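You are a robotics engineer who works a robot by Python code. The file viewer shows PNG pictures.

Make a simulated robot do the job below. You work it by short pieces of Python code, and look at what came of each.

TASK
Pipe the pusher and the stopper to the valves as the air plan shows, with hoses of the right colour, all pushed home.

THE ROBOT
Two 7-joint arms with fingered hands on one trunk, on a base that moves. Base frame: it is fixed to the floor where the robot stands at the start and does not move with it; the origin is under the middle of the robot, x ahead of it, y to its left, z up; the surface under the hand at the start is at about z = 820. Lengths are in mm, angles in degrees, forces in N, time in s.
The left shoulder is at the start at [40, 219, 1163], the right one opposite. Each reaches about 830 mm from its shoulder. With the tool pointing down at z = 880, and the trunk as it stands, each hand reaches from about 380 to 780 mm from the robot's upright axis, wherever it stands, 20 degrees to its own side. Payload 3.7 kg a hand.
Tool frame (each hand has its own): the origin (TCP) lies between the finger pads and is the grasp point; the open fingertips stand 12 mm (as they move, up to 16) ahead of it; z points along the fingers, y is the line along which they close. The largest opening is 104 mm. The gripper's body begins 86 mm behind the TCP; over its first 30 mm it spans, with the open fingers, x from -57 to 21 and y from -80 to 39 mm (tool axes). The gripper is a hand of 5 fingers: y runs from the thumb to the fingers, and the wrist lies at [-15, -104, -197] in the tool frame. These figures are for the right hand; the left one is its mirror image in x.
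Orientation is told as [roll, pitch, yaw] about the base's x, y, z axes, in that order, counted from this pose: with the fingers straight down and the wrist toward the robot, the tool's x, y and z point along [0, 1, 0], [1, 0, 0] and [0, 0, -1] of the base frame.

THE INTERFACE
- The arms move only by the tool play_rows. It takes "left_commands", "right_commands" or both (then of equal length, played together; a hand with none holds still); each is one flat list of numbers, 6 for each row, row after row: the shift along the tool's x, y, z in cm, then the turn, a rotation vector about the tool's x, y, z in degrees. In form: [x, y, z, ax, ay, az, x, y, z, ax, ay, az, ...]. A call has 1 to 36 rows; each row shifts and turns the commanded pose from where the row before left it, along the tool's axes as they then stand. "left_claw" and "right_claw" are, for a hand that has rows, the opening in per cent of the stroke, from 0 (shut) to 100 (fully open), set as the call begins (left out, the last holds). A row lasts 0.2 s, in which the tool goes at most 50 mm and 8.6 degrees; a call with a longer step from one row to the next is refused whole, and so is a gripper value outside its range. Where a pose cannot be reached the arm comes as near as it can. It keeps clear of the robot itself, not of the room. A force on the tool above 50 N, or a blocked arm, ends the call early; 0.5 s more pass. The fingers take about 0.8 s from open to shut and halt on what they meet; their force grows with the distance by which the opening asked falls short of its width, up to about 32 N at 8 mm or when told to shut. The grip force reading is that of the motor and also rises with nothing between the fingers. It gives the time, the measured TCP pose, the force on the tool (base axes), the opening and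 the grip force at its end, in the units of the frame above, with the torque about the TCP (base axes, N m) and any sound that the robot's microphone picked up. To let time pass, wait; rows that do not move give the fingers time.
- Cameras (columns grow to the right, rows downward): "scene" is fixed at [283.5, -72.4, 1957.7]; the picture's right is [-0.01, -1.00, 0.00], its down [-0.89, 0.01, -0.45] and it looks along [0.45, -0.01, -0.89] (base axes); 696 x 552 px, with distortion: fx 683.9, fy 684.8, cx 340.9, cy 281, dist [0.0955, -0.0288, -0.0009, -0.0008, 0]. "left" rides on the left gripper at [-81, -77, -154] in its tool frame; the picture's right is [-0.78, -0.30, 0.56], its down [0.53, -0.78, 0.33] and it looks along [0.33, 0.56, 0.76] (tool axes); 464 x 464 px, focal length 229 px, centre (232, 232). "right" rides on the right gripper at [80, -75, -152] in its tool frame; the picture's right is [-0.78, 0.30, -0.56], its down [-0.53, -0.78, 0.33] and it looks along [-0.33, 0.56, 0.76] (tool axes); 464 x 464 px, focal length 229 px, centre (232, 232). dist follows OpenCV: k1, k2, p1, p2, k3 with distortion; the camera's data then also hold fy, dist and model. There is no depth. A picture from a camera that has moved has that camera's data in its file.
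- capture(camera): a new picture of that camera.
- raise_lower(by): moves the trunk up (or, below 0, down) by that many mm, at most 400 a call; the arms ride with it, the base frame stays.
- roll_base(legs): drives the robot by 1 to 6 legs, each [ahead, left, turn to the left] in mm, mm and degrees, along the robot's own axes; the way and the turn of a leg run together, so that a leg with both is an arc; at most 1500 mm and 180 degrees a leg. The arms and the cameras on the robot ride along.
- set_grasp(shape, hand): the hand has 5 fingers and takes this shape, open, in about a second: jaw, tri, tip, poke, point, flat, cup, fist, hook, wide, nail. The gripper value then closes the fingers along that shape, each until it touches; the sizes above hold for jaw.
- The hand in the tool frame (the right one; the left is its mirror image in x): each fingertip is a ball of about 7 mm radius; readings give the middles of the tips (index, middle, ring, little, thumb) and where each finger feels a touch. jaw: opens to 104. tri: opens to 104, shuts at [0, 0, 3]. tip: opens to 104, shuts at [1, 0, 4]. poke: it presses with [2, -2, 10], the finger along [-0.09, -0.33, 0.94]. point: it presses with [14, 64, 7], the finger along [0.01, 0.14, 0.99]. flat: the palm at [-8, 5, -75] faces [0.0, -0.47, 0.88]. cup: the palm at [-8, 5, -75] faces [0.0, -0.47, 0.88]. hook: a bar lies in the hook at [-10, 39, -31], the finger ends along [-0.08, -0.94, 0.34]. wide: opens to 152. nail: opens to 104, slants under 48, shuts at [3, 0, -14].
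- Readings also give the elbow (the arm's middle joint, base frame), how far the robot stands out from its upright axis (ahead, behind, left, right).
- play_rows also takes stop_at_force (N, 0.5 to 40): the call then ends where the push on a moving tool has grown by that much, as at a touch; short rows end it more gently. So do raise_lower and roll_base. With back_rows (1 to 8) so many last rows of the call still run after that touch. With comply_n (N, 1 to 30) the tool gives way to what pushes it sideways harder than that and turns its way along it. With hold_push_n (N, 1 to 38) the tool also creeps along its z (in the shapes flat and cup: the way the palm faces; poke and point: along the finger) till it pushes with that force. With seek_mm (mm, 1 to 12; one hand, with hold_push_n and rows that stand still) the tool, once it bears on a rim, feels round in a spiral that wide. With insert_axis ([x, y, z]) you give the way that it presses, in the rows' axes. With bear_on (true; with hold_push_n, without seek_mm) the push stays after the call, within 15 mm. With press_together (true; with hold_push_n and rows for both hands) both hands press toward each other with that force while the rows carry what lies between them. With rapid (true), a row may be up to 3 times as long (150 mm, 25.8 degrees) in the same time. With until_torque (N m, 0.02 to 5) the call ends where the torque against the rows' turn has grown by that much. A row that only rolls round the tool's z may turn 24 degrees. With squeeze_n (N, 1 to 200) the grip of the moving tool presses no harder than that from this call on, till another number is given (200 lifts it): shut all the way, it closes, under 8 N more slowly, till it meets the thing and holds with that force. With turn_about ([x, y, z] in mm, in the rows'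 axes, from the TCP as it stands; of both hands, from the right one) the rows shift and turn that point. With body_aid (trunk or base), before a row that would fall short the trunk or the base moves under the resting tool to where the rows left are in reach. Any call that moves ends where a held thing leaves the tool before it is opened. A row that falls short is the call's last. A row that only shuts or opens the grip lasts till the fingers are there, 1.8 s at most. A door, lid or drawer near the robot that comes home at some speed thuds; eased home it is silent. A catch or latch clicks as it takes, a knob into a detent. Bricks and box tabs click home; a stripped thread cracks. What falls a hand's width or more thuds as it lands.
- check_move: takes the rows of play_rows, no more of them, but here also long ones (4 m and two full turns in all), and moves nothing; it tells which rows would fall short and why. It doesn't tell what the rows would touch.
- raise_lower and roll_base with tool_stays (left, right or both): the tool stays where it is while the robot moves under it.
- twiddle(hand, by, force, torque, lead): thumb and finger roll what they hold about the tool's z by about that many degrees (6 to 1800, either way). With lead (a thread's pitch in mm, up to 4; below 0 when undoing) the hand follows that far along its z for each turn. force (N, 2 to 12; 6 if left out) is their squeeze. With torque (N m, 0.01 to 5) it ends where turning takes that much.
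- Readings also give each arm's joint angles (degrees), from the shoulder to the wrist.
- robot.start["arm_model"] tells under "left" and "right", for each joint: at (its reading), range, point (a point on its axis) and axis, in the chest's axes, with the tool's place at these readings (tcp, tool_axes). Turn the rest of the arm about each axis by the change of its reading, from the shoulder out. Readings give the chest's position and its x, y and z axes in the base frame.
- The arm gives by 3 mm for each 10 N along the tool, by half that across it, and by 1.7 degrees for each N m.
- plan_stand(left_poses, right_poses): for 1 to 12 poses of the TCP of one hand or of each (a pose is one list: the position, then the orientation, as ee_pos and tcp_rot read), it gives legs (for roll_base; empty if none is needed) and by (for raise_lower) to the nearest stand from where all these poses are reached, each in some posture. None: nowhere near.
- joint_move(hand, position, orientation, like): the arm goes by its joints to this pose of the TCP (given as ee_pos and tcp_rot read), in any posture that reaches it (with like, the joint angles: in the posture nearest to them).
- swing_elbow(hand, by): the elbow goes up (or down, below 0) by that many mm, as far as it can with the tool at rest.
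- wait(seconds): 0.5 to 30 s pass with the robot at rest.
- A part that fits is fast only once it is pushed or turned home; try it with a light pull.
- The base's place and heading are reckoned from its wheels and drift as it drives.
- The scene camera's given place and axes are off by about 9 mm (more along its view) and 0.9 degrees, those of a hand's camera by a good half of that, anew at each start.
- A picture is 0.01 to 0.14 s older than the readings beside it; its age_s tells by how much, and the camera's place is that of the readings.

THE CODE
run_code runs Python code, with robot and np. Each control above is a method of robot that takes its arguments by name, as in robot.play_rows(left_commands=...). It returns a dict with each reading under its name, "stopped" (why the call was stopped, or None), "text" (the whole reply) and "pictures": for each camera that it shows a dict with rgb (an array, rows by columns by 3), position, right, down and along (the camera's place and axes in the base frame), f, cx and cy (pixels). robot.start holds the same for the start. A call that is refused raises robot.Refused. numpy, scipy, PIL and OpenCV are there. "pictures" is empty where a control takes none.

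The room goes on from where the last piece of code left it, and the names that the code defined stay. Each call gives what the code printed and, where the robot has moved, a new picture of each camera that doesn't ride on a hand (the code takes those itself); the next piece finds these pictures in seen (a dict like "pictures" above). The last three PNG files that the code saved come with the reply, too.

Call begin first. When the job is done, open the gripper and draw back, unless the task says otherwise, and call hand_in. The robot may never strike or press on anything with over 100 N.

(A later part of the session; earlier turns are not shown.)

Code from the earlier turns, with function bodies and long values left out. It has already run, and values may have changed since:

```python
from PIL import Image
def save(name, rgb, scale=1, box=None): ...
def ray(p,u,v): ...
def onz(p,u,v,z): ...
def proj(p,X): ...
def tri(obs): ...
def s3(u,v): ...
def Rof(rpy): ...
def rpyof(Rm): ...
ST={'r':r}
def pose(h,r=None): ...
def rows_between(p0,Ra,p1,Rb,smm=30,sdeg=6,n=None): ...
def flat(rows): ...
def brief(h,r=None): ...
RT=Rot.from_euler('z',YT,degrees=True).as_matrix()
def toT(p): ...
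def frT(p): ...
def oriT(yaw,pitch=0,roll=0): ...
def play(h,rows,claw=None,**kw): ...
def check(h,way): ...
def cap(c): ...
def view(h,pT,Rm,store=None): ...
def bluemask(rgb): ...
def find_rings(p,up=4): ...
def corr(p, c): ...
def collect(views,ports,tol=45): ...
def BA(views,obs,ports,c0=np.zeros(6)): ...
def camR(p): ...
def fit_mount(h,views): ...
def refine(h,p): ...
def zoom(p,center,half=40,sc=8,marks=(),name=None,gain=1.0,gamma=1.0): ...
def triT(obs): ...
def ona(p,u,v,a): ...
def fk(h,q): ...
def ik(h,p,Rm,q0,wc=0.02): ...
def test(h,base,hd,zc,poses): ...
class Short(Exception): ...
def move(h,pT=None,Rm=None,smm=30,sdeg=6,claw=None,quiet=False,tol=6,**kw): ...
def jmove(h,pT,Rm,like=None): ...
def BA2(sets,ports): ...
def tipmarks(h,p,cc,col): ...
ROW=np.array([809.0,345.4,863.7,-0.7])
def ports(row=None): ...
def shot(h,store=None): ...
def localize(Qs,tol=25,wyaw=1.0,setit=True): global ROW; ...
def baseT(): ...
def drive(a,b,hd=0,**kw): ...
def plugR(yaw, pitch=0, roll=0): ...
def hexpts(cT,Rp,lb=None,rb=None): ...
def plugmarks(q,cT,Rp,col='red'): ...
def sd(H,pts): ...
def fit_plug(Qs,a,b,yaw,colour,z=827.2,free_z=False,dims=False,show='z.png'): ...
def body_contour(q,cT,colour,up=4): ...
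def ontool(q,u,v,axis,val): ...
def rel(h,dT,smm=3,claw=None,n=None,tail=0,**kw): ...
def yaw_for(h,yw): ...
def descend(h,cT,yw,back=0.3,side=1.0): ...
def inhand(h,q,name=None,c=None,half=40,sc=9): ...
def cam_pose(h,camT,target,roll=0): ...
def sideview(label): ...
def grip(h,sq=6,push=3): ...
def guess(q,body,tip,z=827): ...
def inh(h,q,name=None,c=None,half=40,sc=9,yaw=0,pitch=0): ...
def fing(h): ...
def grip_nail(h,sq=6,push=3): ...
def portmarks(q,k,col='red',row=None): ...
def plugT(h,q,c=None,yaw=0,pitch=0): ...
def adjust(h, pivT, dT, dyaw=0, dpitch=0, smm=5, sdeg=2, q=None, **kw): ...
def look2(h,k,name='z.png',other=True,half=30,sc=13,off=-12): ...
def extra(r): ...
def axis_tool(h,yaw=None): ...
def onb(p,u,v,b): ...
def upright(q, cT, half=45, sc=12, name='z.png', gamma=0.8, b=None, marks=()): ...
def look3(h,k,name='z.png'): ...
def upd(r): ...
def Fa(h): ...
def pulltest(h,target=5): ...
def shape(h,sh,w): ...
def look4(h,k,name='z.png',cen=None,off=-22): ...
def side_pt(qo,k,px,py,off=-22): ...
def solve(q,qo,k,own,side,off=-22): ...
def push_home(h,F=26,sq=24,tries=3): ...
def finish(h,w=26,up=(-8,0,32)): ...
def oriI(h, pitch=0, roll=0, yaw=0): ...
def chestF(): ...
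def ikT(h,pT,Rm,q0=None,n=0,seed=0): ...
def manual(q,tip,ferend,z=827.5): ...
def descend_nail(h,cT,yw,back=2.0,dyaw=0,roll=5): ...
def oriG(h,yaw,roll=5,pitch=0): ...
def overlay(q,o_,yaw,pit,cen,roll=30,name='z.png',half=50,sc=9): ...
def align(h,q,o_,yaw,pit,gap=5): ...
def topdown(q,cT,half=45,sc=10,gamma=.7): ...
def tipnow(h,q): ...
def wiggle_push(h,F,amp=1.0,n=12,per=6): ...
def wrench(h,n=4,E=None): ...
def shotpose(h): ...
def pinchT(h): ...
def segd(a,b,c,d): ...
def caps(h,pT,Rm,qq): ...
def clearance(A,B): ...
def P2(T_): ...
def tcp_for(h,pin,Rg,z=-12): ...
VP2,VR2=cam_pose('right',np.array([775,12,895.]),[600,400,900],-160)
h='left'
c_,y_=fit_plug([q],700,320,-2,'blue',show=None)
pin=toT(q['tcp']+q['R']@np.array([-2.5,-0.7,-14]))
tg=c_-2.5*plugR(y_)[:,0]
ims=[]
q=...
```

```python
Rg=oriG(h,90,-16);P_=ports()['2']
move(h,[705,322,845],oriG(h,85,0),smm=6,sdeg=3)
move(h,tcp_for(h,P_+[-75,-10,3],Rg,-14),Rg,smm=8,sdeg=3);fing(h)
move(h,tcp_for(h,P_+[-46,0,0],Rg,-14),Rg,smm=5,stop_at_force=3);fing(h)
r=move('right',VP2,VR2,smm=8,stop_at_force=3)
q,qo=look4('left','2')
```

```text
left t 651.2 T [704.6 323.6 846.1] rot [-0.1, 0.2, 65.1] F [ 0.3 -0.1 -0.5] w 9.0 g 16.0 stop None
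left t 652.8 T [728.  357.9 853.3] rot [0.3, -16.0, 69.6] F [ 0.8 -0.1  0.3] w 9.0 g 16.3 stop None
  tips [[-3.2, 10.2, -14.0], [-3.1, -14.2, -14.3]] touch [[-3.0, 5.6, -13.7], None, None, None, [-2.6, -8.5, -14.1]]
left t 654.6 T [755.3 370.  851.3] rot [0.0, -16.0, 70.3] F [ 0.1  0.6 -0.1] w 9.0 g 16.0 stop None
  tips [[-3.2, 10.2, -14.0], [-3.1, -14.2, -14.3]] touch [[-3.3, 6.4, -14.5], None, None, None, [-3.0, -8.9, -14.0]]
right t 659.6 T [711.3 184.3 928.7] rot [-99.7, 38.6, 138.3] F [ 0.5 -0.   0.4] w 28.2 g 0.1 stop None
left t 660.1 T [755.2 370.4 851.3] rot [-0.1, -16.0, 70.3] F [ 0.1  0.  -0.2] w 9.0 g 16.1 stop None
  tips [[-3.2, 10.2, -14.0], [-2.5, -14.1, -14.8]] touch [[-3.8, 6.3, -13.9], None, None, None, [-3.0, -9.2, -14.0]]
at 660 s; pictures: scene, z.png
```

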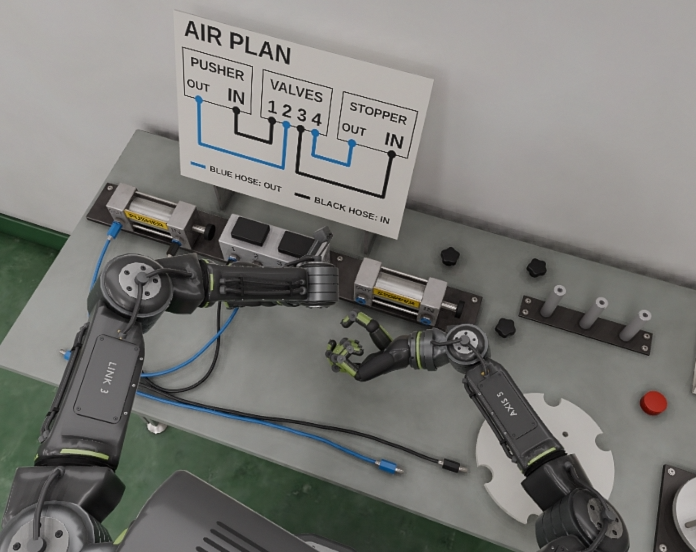

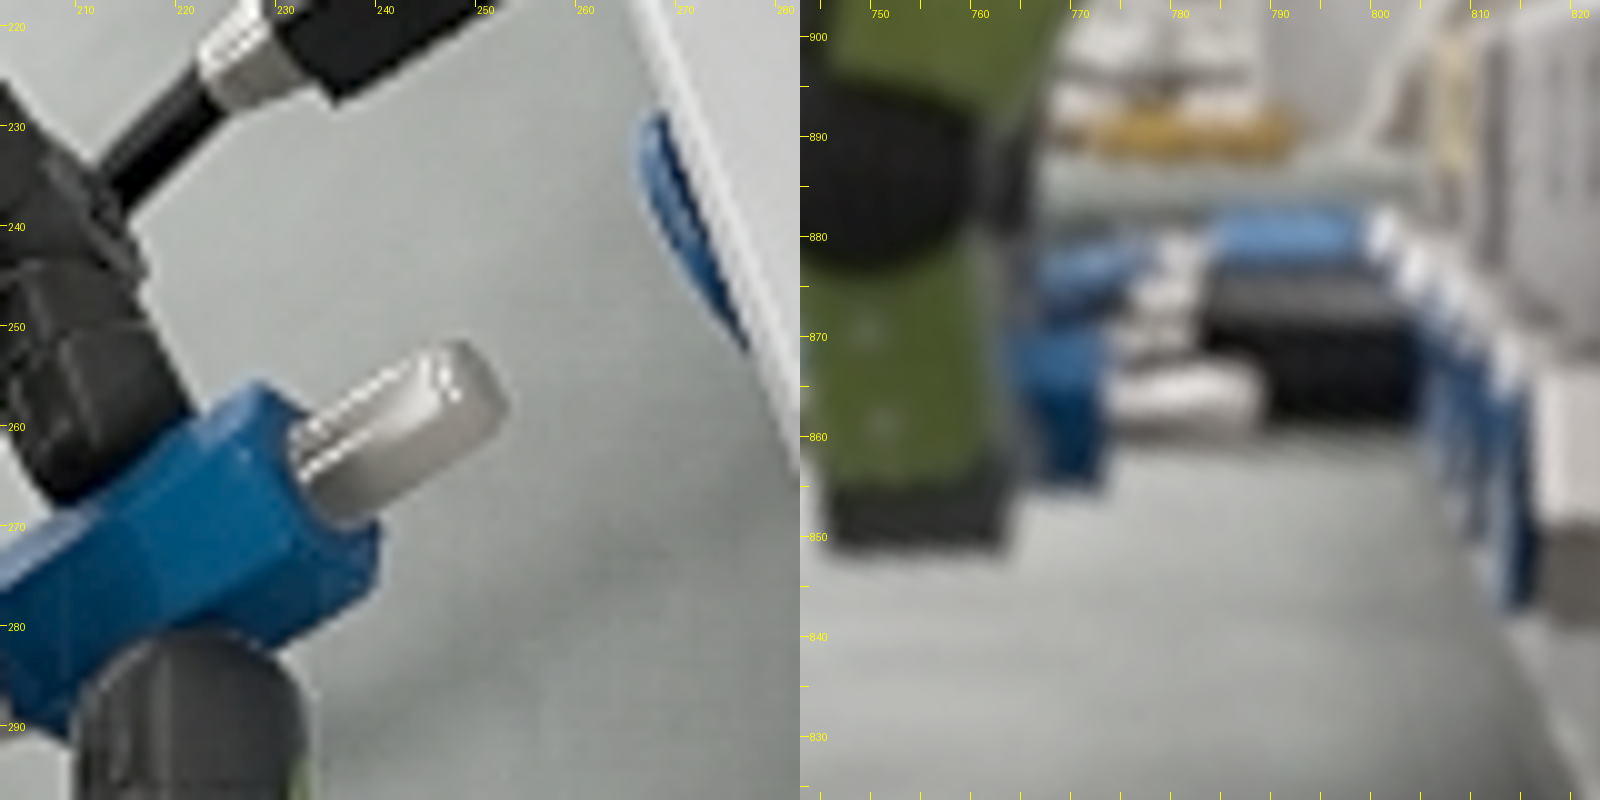

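```python
def rings(q,PP,keys,r=9.5):
    an=np.linspace(0,2*np.pi,37);Rr=plugR(ROW[3]);m=[]
    for k in keys:
        for x in (0,3.5): m.append(('l',[proj(q,frT(PP[k]+Rr@np.array([x,r*np.cos(a),r*np.sin(a)]))) for a in an],'yellow' if x==0 else 'orange'))
    return m
PP=ports()
a=zoom(q,(270,255),70,6,rings(q,PP,['1','2','3','4']),gamma=.7)
b=zoom(q,(320,370),90,4.667 if False else 4,rings(q,PP,['1','2','3','4']),gamma=.7)
Image.fromarray(a).save('z.png');Image.fromarray(b).save('y.png')
```

```text
at 660 s; pictures: z.png, y.png
```

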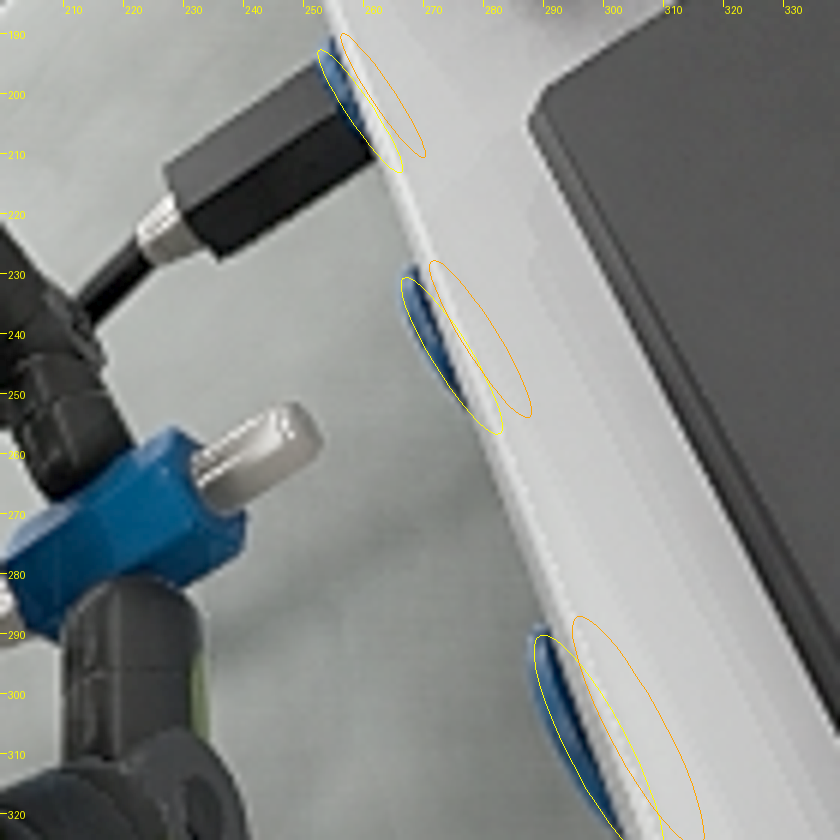

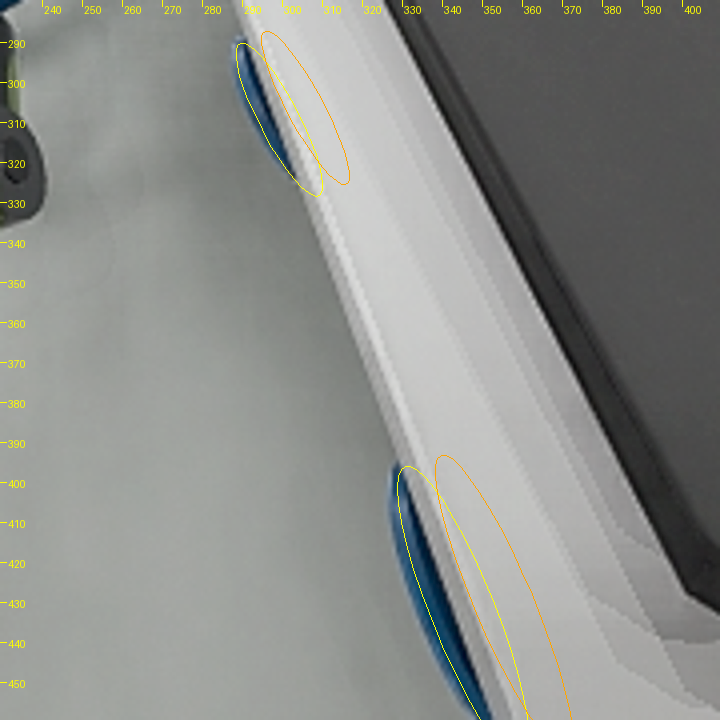

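```python
zoom(q,(226,270),40,12,[],'z.png',gamma=.7);
```

```text
at 660 s; pictures: z.png
```

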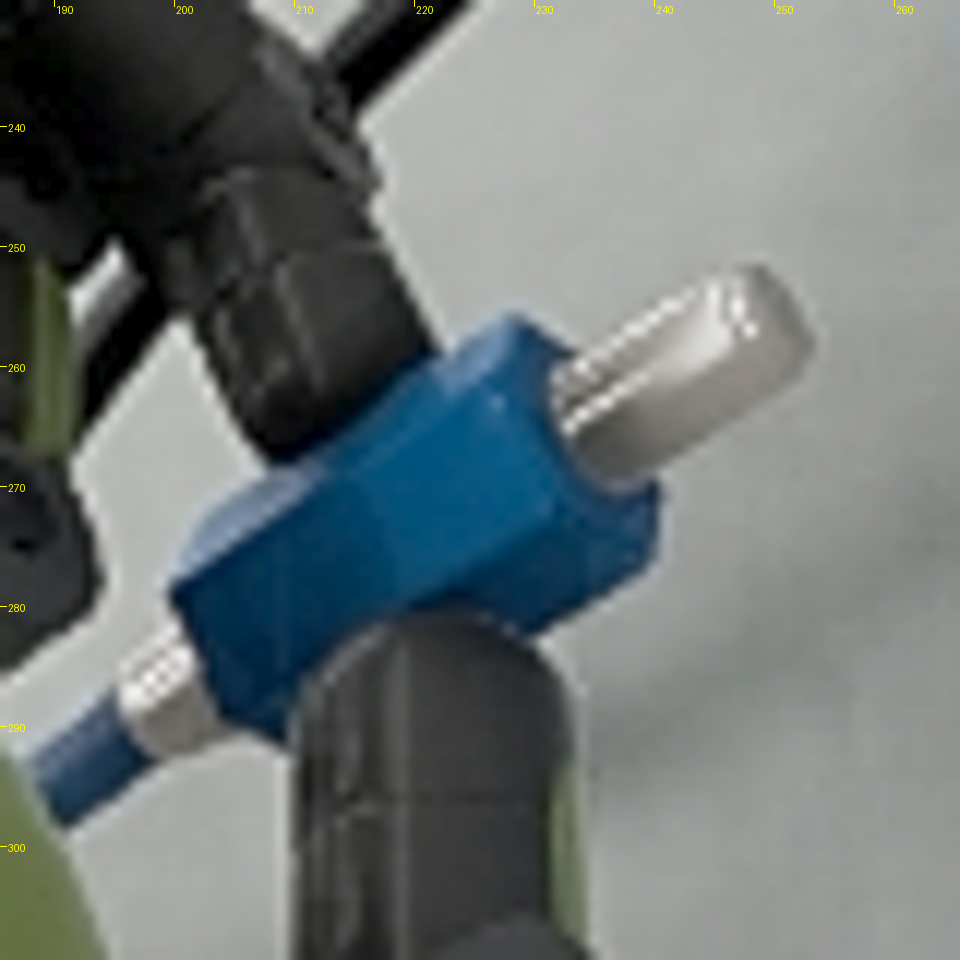

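```python
o_,yaw,pit=solve(q,qo,'2',own=dict(tip=(251,255.8),root=(235.6,265.6),fer=(198.5,289.8),port=(273.9,243.5)),side=dict(tip=(1262,396),root=(1112,401),fer=(772,412),port=(1425,393)))
overlay(q,o_,yaw,pit,(238,262),roll=30-16);
```

```text
tip [789.17 365.41 863.88] a(own)-a(side) -2.2
root [774.11 365.55 863.37] a(own)-a(side) -0.3
fer [740.02 365.11 862.3 ] a(own)-a(side) -1.4
port [805.43 363.81 864.32] a(own)-a(side) -0.9
yaw 0.3 pitch 1.8 port-tip [16.26 -1.6   0.44] model port [804.98 363.94 863.62]
at 660 s; pictures: z.png
```

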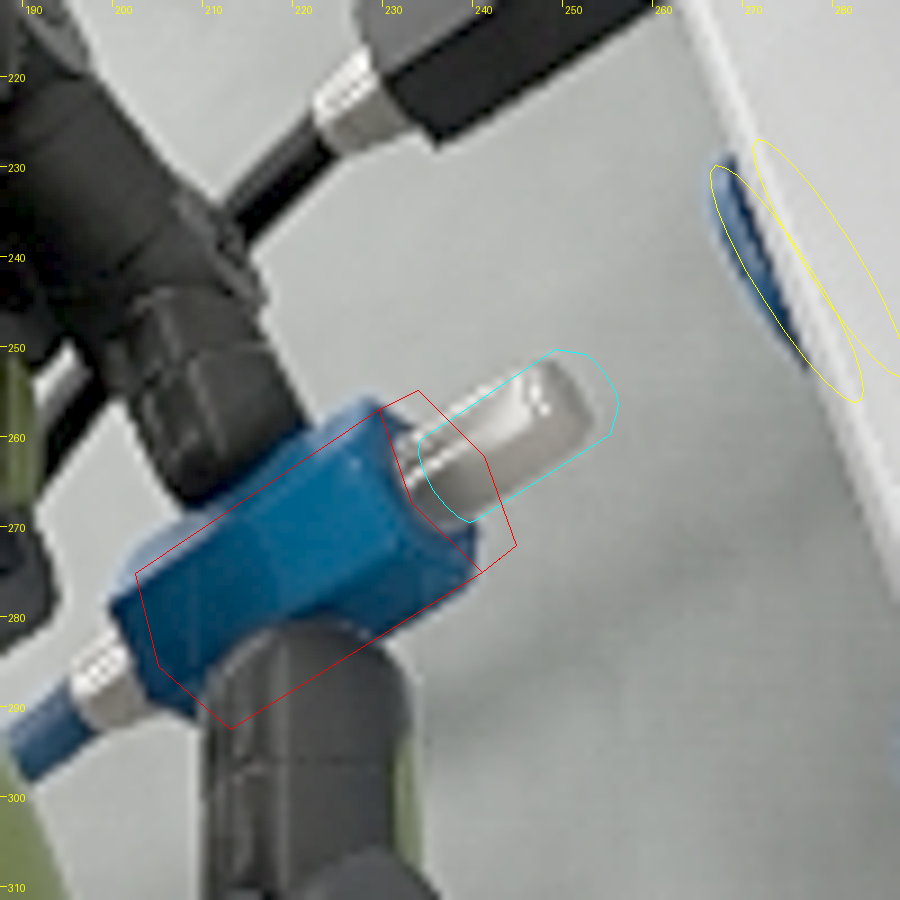

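```python
o_['tip'][0]-=2.2;o_['port'][0]-=0.9
align(h,q,o_,yaw,pit,gap=5)
q,qo=look4('left','2');tipnow(h,q)
```

```text
left t 661.1 T [769.2 369.9 851.3] rot [1.8, -16.1, 68.8] F [-0.7  0.3  0.2] w 9.0 g 16.0 stop None
left t 661.6 T [769.1 369.6 851.1] rot [1.8, -16.1, 68.8] F [-0.1 -0.1  0. ] w 9.0 g 16.1 stop None
  tips [[-3.2, 10.2, -14.0], [-2.5, -14.1, -14.8]] touch [[-3.4, 6.2, -12.9], None, None, None, [-3.2, -8.8, -14.4]]
   tip-port [-3.14  0.21 -2.07]
at 662 s; pictures: scene, z.png
```

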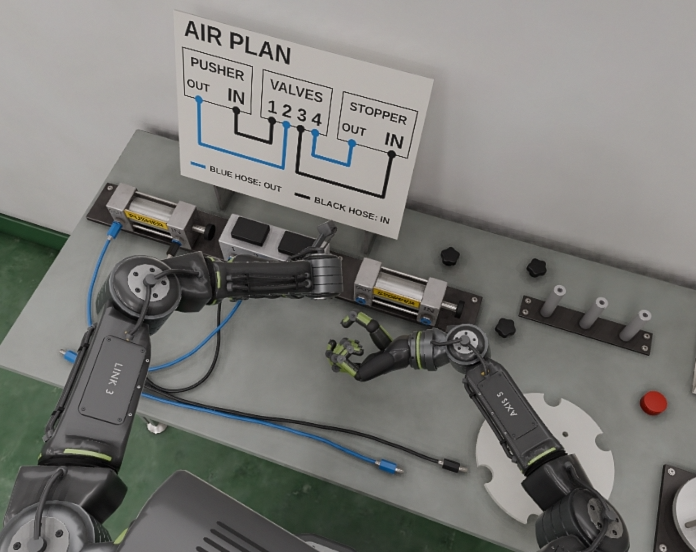

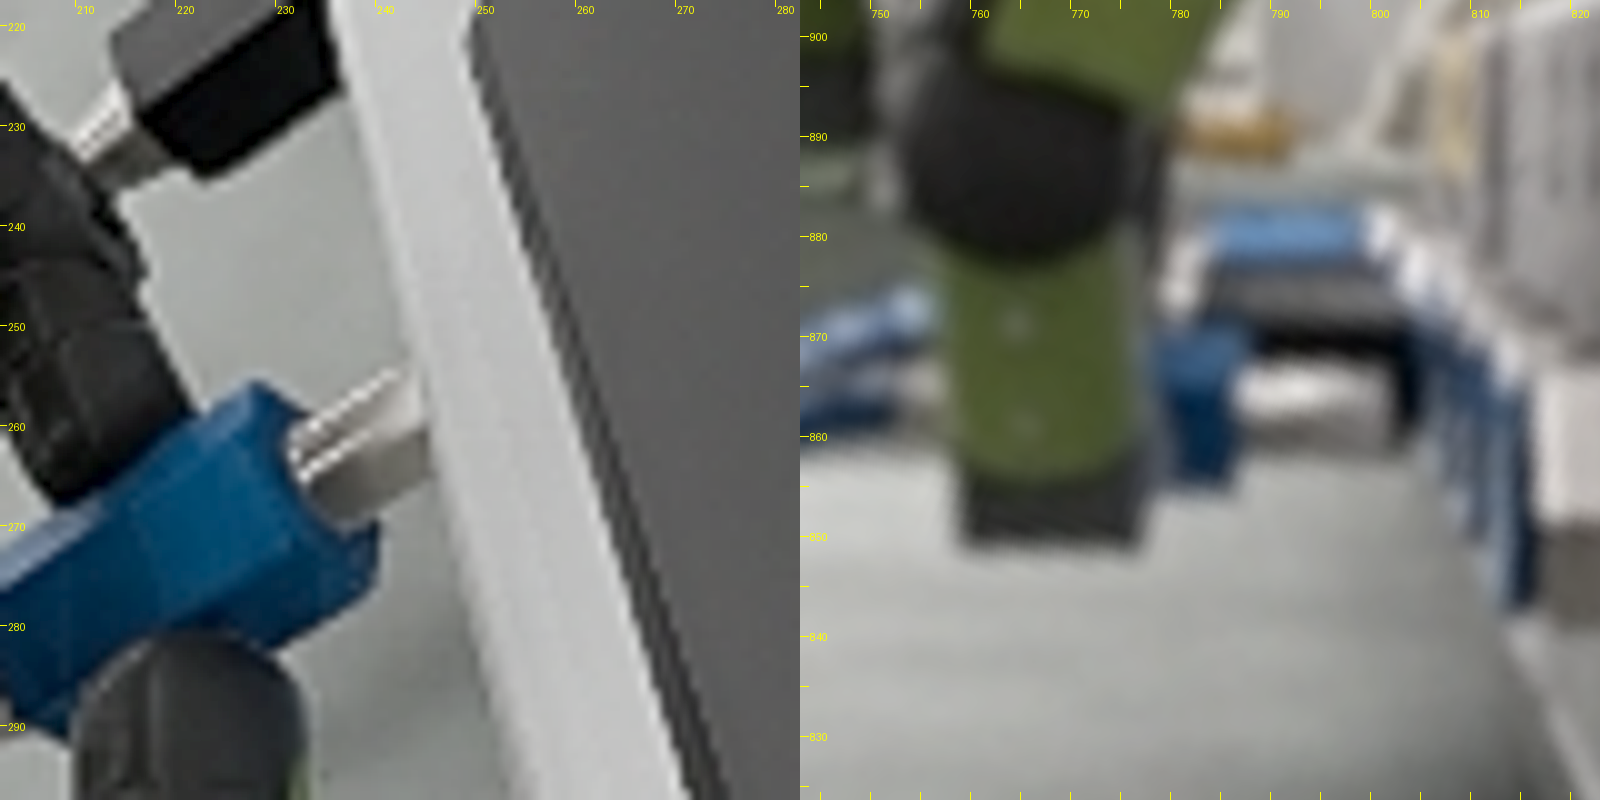

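```python
rel(h,[0,-0.2,1.7],smm=1,tail=2)
q=shot(h);tipnow(h,q)
r=rel(h,[16,-0.2,0],smm=1,stop_at_force=5)
q,qo=look4('left','2');tipnow(h,q);wrench(h,2)
```

```text
left t 662.5 T [768.3 369.8 853.4] rot [1.8, -16.1, 68.8] F [-0.3  0.4  0.1] w 9.0 g 15.3 stop None
   tip-port [-4.41 -0.18  0.9 ]
left t 666.9 T [778.7 368.6 853.2] rot [1.7, -16.1, 68.8] F [-1.1  1.4 -0.1] w 9.0 g 16.1 stop stopped in row 17 (left hand): the force on the tool changed by as much as was asked; the commanded pose now lies on the row's line, as far along as the tool got
left t 667.4 T [779.7 368.7 853.6] rot [1.8, -16.1, 68.8] F [-1.7  0.9 -0.1] w 9.0 g 16.0 stop None
  tips [[-3.3, 11.4, -14.4], [-2.5, -14.1, -14.8]] touch [[-3.3, 5.6, -14.3], None, None, None, [-3.2, -8.6, -13.4]]
   tip-port [ 6.94 -1.09  0.26]
  F [-1.21  1.01  0.08] T_tcp [ 0.   -0.03  0.03] M at stem [ 0.02 -0.01  0.  ] arm [28.2  -6.21 11.43]
at 668 s; pictures: scene, z.png
```

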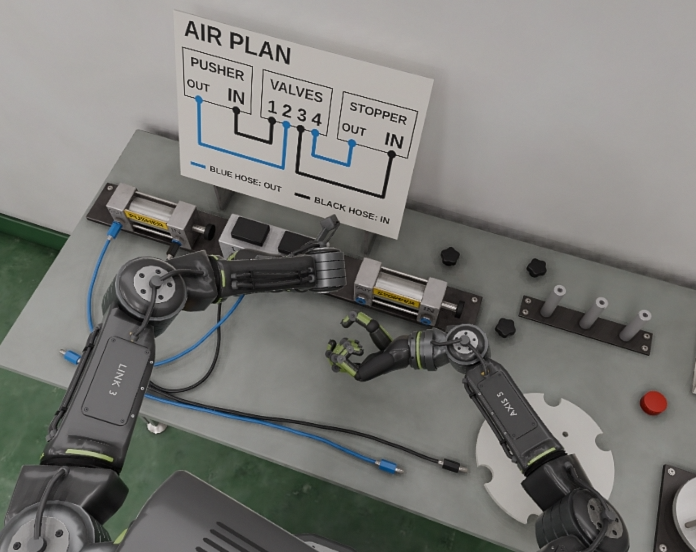

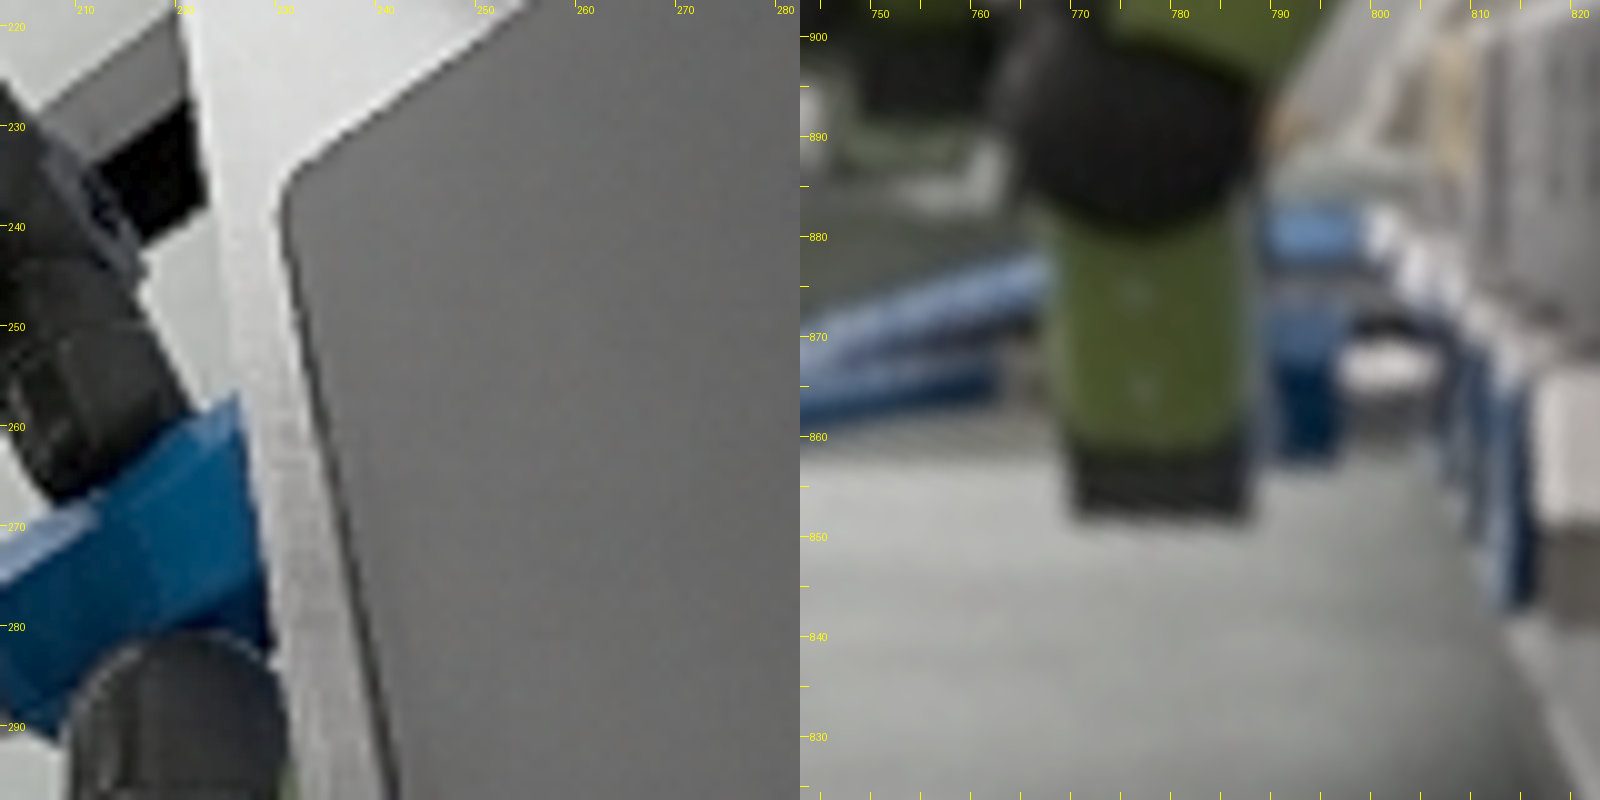

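```python
rel(h,[0,0.5,0],smm=1)
play(h,[[0]*6]*2,0,squeeze_n=22)
r=play(h,[[0]*6]*8,hold_push_n=12,insert_axis=axis_tool(h));brief(h);fing(h)
q=shot(h);tipnow(h,q);wrench(h,2)
ok=push_home(h,F=26,sq=24,tries=2);print('home',ok)
q,qo=look4('left','2');tipnow(h,q)
```

```text
left t 668.9 T [779.7 369.  853.5] rot [1.8, -16.1, 68.8] F [-1.1  0.  -1. ] w 9.0 g 16.0 stop None
left t 671.5 T [784.8 370.8 854.1] rot [1.8, -16.0, 68.9] F [-6.9 -0.2  0.3] w 8.8 g 22.1 stop None
  tips [[-2.5, 10.1, -13.4], [-1.2, -14.1, -15.6]] touch [[-2.2, 6.3, -12.7], None, None, None, [-1.5, -8.1, -14.1]]
   tip-port [12.57 -0.02  0.77]
  F [-9.96  0.21  0.54] T_tcp [-0.02 -0.16 -0.06] M at stem [-0.01 -0.04  0.01] arm [22.54 -7.14 10.89]
   HEARD>> snap
left t 675.7 T [793.9 369.  851.1] rot [1.9, -16.1, 68.9] F [-17.9  -1.2   0.3] w 8.2 g 24.1 stop None
  tips [[-3.1, 11.6, -13.4], [1.8, -13.7, -15.9]] touch [[-1.3, 5.7, -11.5], None, None, None, [2.4, -9.0, -14.8]]
home True
left t 676.2 T [794.  368.9 851.1] rot [1.9, -16.1, 68.9] F [-22.1  -2.3   0.2] w 8.2 g 24.0 stop None
  tips [[-3.1, 11.6, -13.4], [1.8, -13.7, -15.9]] touch [[-2.3, 5.3, -12.1], None, None, None, [2.1, -7.6, -13.9]]
   tip-port [24.01 -1.37 -0.18]
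at 676 s; pictures: scene, z.png
```

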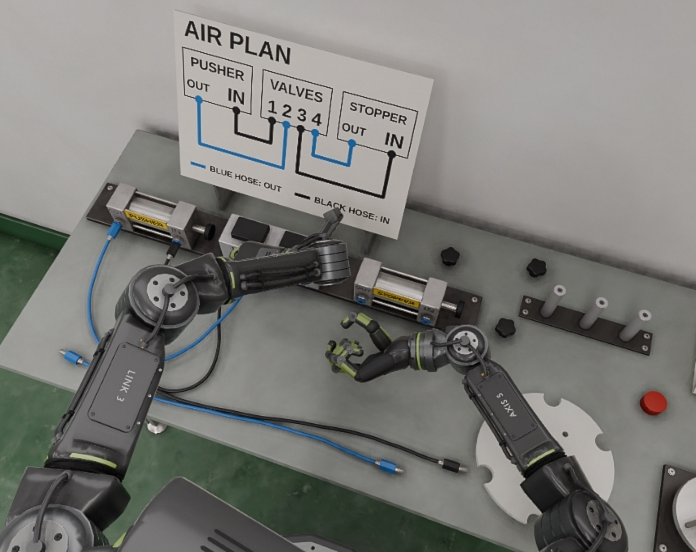

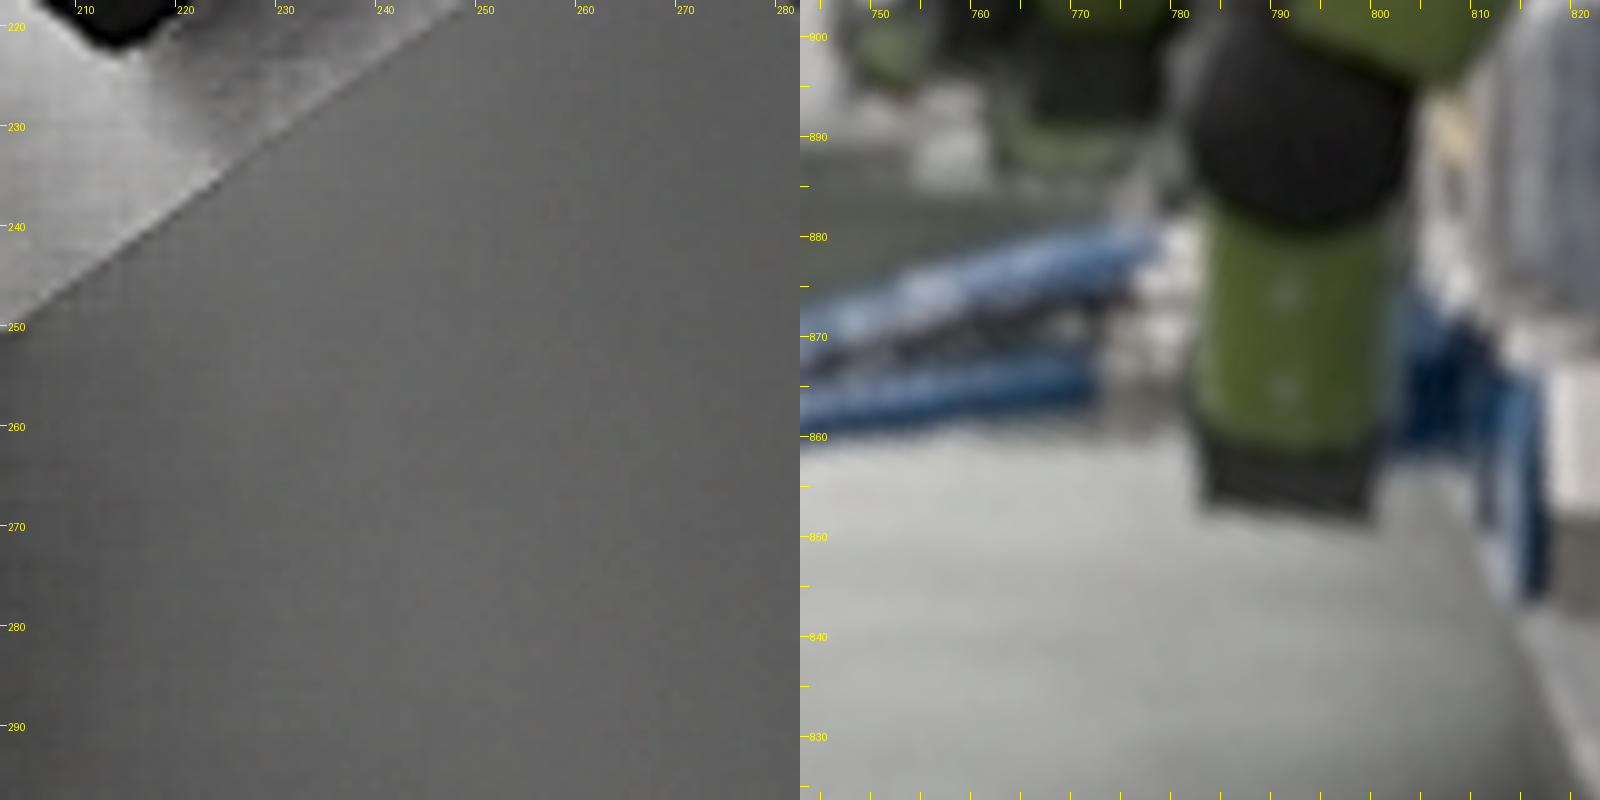

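```python
rel(h,[-8,0,0],smm=1,tail=2)
finish(h,w=20,up=(-10,3,32))
move('right',VP2+[0,-120,50],VR2,smm=20)
move(h,[700,330,930],oriG(h,80,0),smm=12)
q=shot(h);save('l.png',q['rgb'],2)
```

```text
left t 678.3 T [793.8 367.9 852.7] rot [1.9, -16.0, 68.7] F [-6.4 -0.3 -3.7] w 8.1 g 24.4 stop None
left t 679.4 T [793.5 367.9 852.7] rot [1.9, -16.0, 68.7] F [-3.3 -1.5 -2.9] w 7.8 g 24.3 stop None
left t 680.3 T [793.4 367.9 853. ] rot [1.6, -16.0, 68.8] F [-0.6 -1.7 -3.5] w 7.9 g 24.2 stop None
left t 681.5 T [793.8 367.9 851.8] rot [1.6, -16.0, 68.8] F [ 2.3 -1.9 -5.1] w 7.8 g 24.1 stop None
left t 682.6 T [793.6 368.1 852.1] rot [1.6, -16.0, 68.8] F [ 5.2 -2.2 -6.1] w 7.7 g 24.3 stop None
  tips [[-3.3, 10.1, -13.6], [-0.3, -12.7, -16.3]] touch [[-1.8, 6.0, -12.0], None, None, None, [0.0, -7.5, -15.0]]
left t 683.3 T [793.7 368.2 852. ] rot [1.7, -16.2, 68.9] F [ 1.  -3.  -3.9] w 7.7 g 23.7 stop None
left t 686.0 T [794.  368.5 851.7] rot [1.7, -16.1, 68.9] F [ 0.2 -0.4  0. ] w 21.3 g 0.1 stop None
  tips [[-3.0, 17.4, -13.4], [-2.8, -17.9, -14.9]] touch None
left t 687.8 T [782.1 372.9 886. ] rot [1.6, -16.1, 68.9] F [0.8 0.3 0.7] w 21.3 g 0.1 stop None
right t 689.7 T [711.   62.7 982.2] rot [-99.8, 38.6, 138.1] F [-0.9  0.1  0.3] w 28.2 g 0.0 stop None
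left t 691.9 T [699.8 330.5 929.2] rot [-0.5, -0.2, 59.7] F [0.4 0.1 0.5] w 21.3 g 0.0 stop None
at 692 s; pictures: scene, l.png
```

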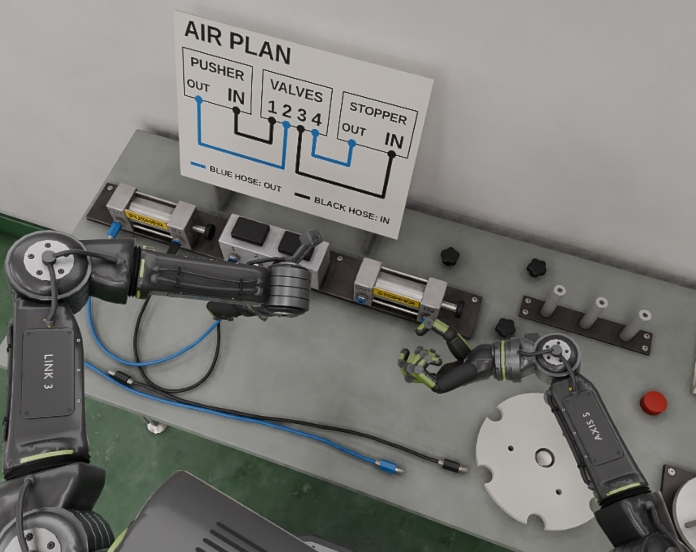

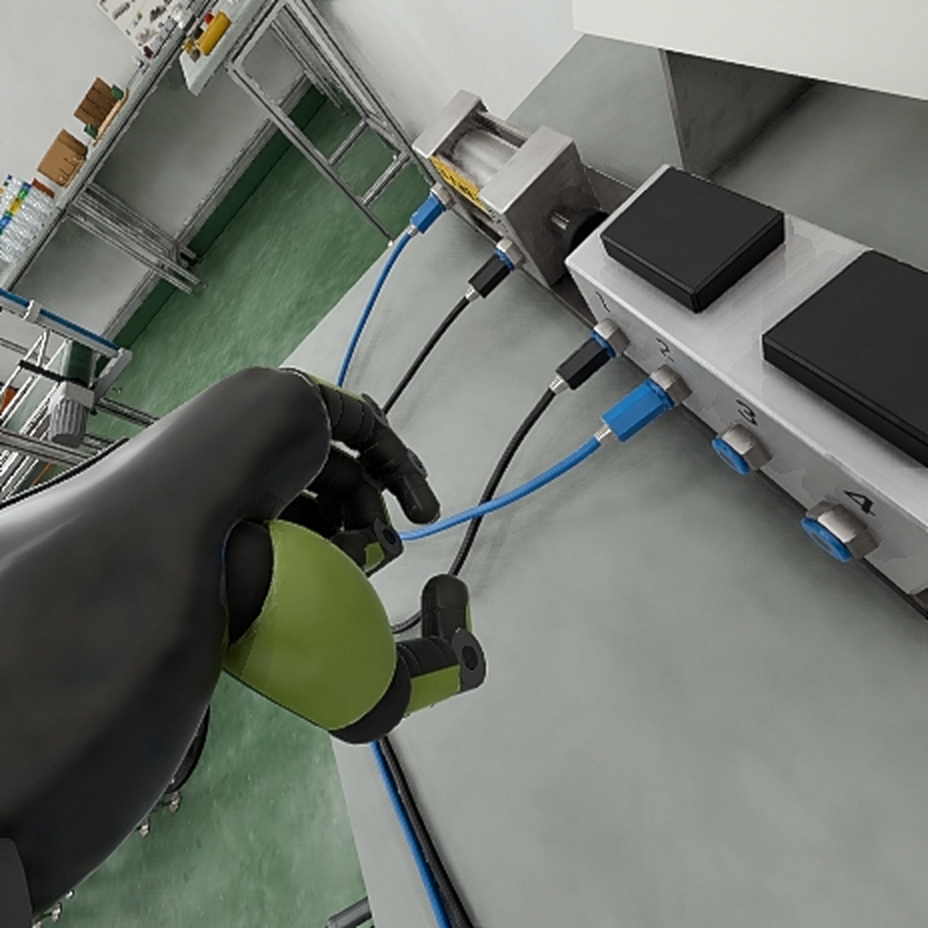

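```python
r=ST['r'];print([k for k in r.keys()])
print('elbows',toT(r['right_elbow']) if 'right_elbow' in r else None,toT(r['left_elbow']) if 'left_elbow' in r else None)
print(chestF()[0],toT(chestF()[0]))
PP=ports()
for base in [(228,-100),(228,-140),(228,-180),(200,-140),(200,-100)]:
    test('left',base,0,1188,[([590,-65,885],oriG('left',0)),([590,-65,813],oriG('left',0)),([680,0,860],oriG('left',50)),([755,46,850],oriG('left',90,0)),([795,46,850],oriG('left',90,0)),([555,33,813],oriG('left',0)),([680,120,880],oriG('left',50)),([755,162,850],oriG('left',90,0)),([795,162,850],oriG('left',90,0))])
p=cap('scene');save('s.png',p['rgb'],2)
```

```text
['stopped', 'text', 't', 'left_ee_pos', 'left_tcp_rot', 'left_force', 'left_mean force', 'left_ft_torque', 'left_gripper_width', 'left_gripper_force', 'left_shape', 'left_fingertips', 'left_joint angles', 'left_elbow', 'right_ee_pos', 'right_tcp_rot', 'right_force', 'right_mean force', 'right_ft_torque', 'right_gripper_width', 'right_gripper_force', 'right_shape', 'right_fingertips', 'right_joint angles', 'right_elbow', 'trunk travel left (down, up)', 'robot x, y, heading', 'stands out', 'chest position', 'chest axes', 'pictures']
elbows [ 470.09 -306.82 1056.7 ] [ 549.51  483.4  1224.  ]
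[ 256.1   27.1 1192. ] [ 231.39  113.06 1192.  ]
(228, -100) 0 1188 e0 m17 j4=127 j6=-88 | e0 m23 j4=121 j6=-89 | e0 m20 j4=104 j6=-95 | e0 m18 j4=69 j6=-97 | e0 m18 j4=54 j6=-97 | e0 m10 j4=134 j6=-82 | e0 m23 j4=114 j6=-92 | e0 m19 j4=78 j6=-96 | e0 m20 j4=65 j6=-95
(228, -140) 0 1188 e0 m12 j4=132 j6=-89 | e0 m19 j4=125 j6=-88 | e0 m22 j4=108 j6=-93 | e0 m18 j4=73 j6=-97 | e0 m19 j4=59 j6=-96 | e0 m8 j4=136 j6=-78 | e0 m24 j4=115 j6=-91 | e0 m19 j4=79 j6=-96 | e0 m21 j4=66 j6=-94
(228, -180) 0 1188 e0 m9 j4=135 j6=-86 | e0 m16 j4=128 j6=-85 | e0 m22 j4=111 j6=-93 | e0 m18 j4=76 j6=-97 | e0 m20 j4=62 j6=-95 | e0 m8 j4=136 j6=-72 | e0 m26 j4=115 j6=-89 | e0 m21 j4=79 j6=-94 | e0 m22 j4=66 j6=-93
(200, -140) 0 1188 e0 m18 j4=126 j6=-89 | e0 m24 j4=120 j6=-84 | e0 m24 j4=101 j6=-91 | e0 m19 j4=64 j6=-96 | e0 m19 j4=46 j6=-96 | e0 m13 j4=131 j6=-78 | e0 m23 j4=109 j6=-92 | e0 m20 j4=70 j6=-95 | e0 m22 j4=54 j6=-93
(200, -100) 0 1188 e0 m22 j4=122 j6=-90 | e0 m28 j4=116 j6=-86 | e0 m23 j4=98 j6=-92 | e0 m18 j4=59 j6=-97 | e0 m18 j4=39 j6=-97 | e0 m14 j4=130 j6=-83 | e0 m25 j4=108 j6=-90 | e0 m20 j4=69 j6=-95 | e0 m21 j4=53 j6=-94
at 692 s; pictures: s.png
```

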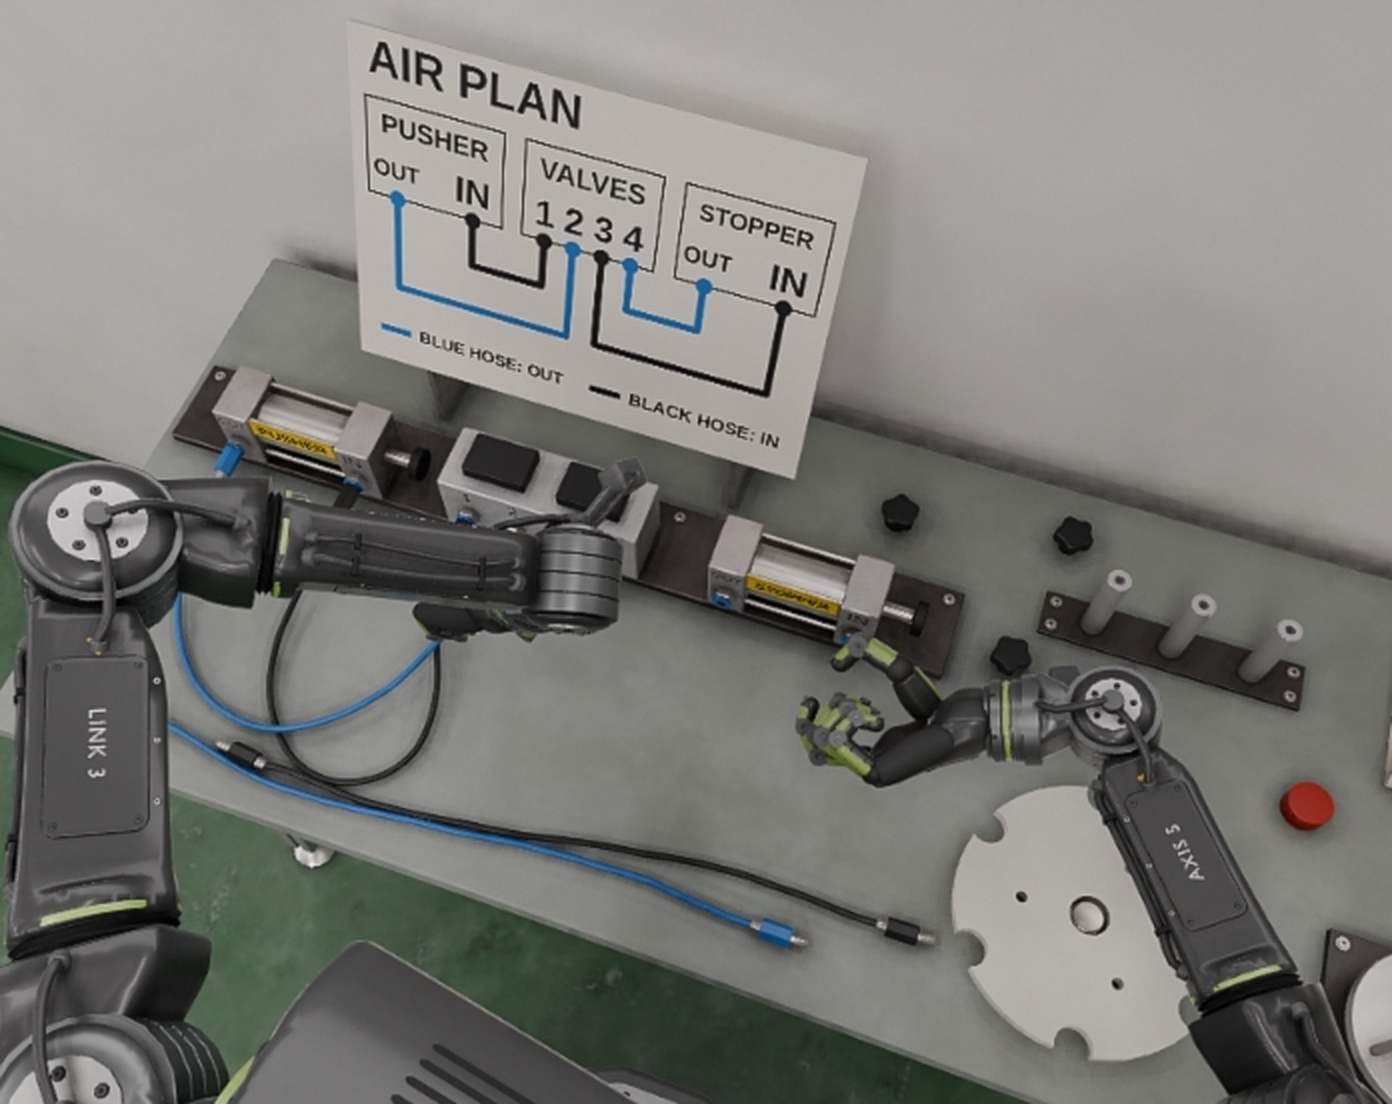

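```python
poses=[([590,-65,885],oriG('left',0)),([590,-65,813],oriG('left',0)),([680,0,860],oriG('left',50)),([755,46,850],oriG('left',90,0)),([795,46,850],oriG('left',90,0)),([555,33,813],oriG('left',0)),([680,120,880],oriG('left',50)),([755,162,850],oriG('left',90,0)),([795,162,850],oriG('left',90,0))]
for base in [(228,0),(228,-30),(228,-60),(215,-60)]:
    test('left',base,0,1188,poses)
def armpts(h,base,zc,pT,Rm,q0):
    o=frT([base[0]+4,base[1]-2,zc]);Rb=RT
    qq,e,m=ik(h,Rb.T@(frT(pT)-o),Rb.T@Rm,np.array(q0));return qq,e,m,[toT(o+Rb@x) for x in fk(h,qq)[2]]
for base in [(228,-30),(228,-60)]:
  for camT,tg,ro in [([775,-270,915],[620,46,890],-160),([770,-260,930],[640,46,890],-150),([775,-150,905],[620,162,890],-160)]:
    pT,Rv=cam_pose('right',np.array(camT,float),tg,ro)
    qq,e,m,pts=armpts('right',base,1188,pT,Rv,ST['r']['right_joint angles'])
    print(base,camT,'tcp',np.round(pT),'e',round(e),'m',round(m),'elbow',np.round(pts[3]),'wrist',np.round(pts[5]))
p=cap('scene')
for nm,(u,v),z in [('spindle top',(1385,1010),900),('plate corner',(1330,930),828),('red cap',(1307,806),850),('peg1 top',(1120,580),900),('peg1 foot',(1095,625),828),('peg3 foot',(1250,672),828),('knob',(1010,656),840),('wheel L',(952,910),835),('wheel L',(952,910),870),('Cplug',(903,932),827)]:
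    print(nm,np.round(toT(onz(p,u/2,v/2,z))))
```

```text
(228, 0) 0 1188 e0 m26 j4=113 j6=-89 | e0 m25 j4=107 j6=-90 | e0 m21 j4=90 j6=-94 | e0 m14 j4=51 j6=-101 | e0 m9 j4=28 j6=-102 | e0 m18 j4=126 j6=-83 | e0 m22 j4=107 j6=-93 | e0 m18 j4=71 j6=-97 | e0 m18 j4=56 j6=-97
(228, -30) 0 1188 e0 m27 j4=117 j6=-88 | e0 m25 j4=111 j6=-90 | e0 m21 j4=95 j6=-94 | e0 m16 j4=58 j6=-99 | e0 m15 j4=39 j6=-100 | e0 m15 j4=129 j6=-85 | e0 m22 j4=110 j6=-93 | e0 m18 j4=74 j6=-97 | e0 m19 j4=60 j6=-96
(228, -60) 0 1188 e0 m22 j4=122 j6=-87 | e0 m26 j4=116 j6=-89 | e0 m21 j4=99 j6=-94 | e0 m17 j4=63 j6=-98 | e0 m16 j4=47 j6=-99 | e0 m12 j4=132 j6=-85 | e0 m22 j4=112 j6=-93 | e0 m19 j4=76 j6=-96 | e0 m19 j4=62 j6=-96
(215, -60) 0 1188 e0 m24 j4=120 j6=-88 | e0 m27 j4=114 j6=-88 | e0 m23 j4=96 j6=-92 | e0 m16 j4=58 j6=-99 | e0 m16 j4=39 j6=-99 | e0 m14 j4=130 j6=-84 | e0 m23 j4=109 j6=-92 | e0 m19 j4=72 j6=-96 | e0 m20 j4=57 j6=-95
(228, -30) [775, -270, 915] tcp [704. -99. 935.] e 0 m 47 elbow [ 477. -459. 1067.] wrist [ 722. -311. 1002.]
(228, -30) [770, -260, 930] tcp [713. -83. 938.] e 0 m 49 elbow [ 487. -450. 1072.] wrist [ 727. -287. 1027.]
(228, -30) [775, -150, 905] tcp [703.  20. 930.] e 0 m 52 elbow [ 508. -389. 1030.] wrist [ 723. -194.  991.]
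(228, -60) [775, -270, 915] tcp [704. -99. 935.] e 0 m 49 elbow [ 484. -474. 1055.] wrist [ 722. -311. 1002.]
(228, -60) [770, -260, 930] tcp [713. -83. 938.] e 0 m 52 elbow [ 497. -465. 1066.] wrist [ 727. -287. 1027.]
(228, -60) [775, -150, 905] tcp [703.  20. 930.] e 0 m 48 elbow [ 515. -398. 1025.] wrist [ 723. -194.  991.]
spindle top [ 625. -395.  900.]
plate corner [ 695. -378.  828.]
red cap [ 782. -342.  850.]
peg1 top [ 908. -152.  900.]
peg1 foot [ 898. -152.  828.]
peg3 foot [ 898. -287.  828.]
knob [837. -87. 840.]
wheel L [606. -93. 835.]
wheel L [596. -89. 870.]
Cplug [578. -61. 827.]
at 692 s; pictures: none, as the robot has not moved
```

```python
move('right',[700,20,1080],VR2,smm=25)
print('elbow',toT(ST['r']['right_elbow']))
move('left',[660,300,940],oriG('left',50,0),smm=20)
drive(228,-40,0)
print('elbow',toT(ST['r']['right_elbow']),toT(ST['r']['right_ee_pos']))
Qs=[]
q=shot('left',Qs);save('l.png',q['rgb'],2)
move('left',[640,40,920],oriG('left',20,0),smm=20)
q=shot('left',Qs);save('m.png',q['rgb'],2)
s=localize(Qs);print(ports())
```

```text
right t 693.9 T [ 701.6   18.3 1079.4] rot [-99.5, 38.5, 138.6] F [ 0.7 -0.2  0.4] w 28.2 g 0.1 stop None
elbow [ 458.59 -338.68 1098.3 ]
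left t 695.3 T [660.8 300.2 940.7] rot [0.1, -0.1, 30.1] F [ 1.3 -0.7 -0.4] w 21.3 g 0.0 stop None
base (array([227.95, -38.88]), -0.6000000000000014) None
elbow [ 463.51 -492.26 1098.  ] [ 703.06 -134.66 1079.8 ]
left t 699.4 T [639.7  40.  919.1] rot [0.3, 0.2, -0.1] F [-0.7 -1.6  0.5] w 21.3 g 0.1 stop None
ROW [802.83 335.85 864.61  -0.33] change [-1.91 -5.6   1.    0.27] rms 1.4129258834856258 [(0, 'SO'), (0, 'SI'), (1, 'SI'), (1, 'SO')]
{'PO': array([804.54, 631.34, 864.61]), 'PI': array([803.87, 515.35, 864.61]), '1': array([803.23, 403.35, 864.61]), '2': array([802.96, 358.35, 864.61]), '3': array([802.7 , 313.35, 864.61]), '4': array([802.44, 268.35, 864.61]), 'SO': array([801.8 , 156.35, 864.61]), 'SI': array([801.13,  40.35, 864.61])}
at 700 s; pictures: scene, l.png, m.png
```

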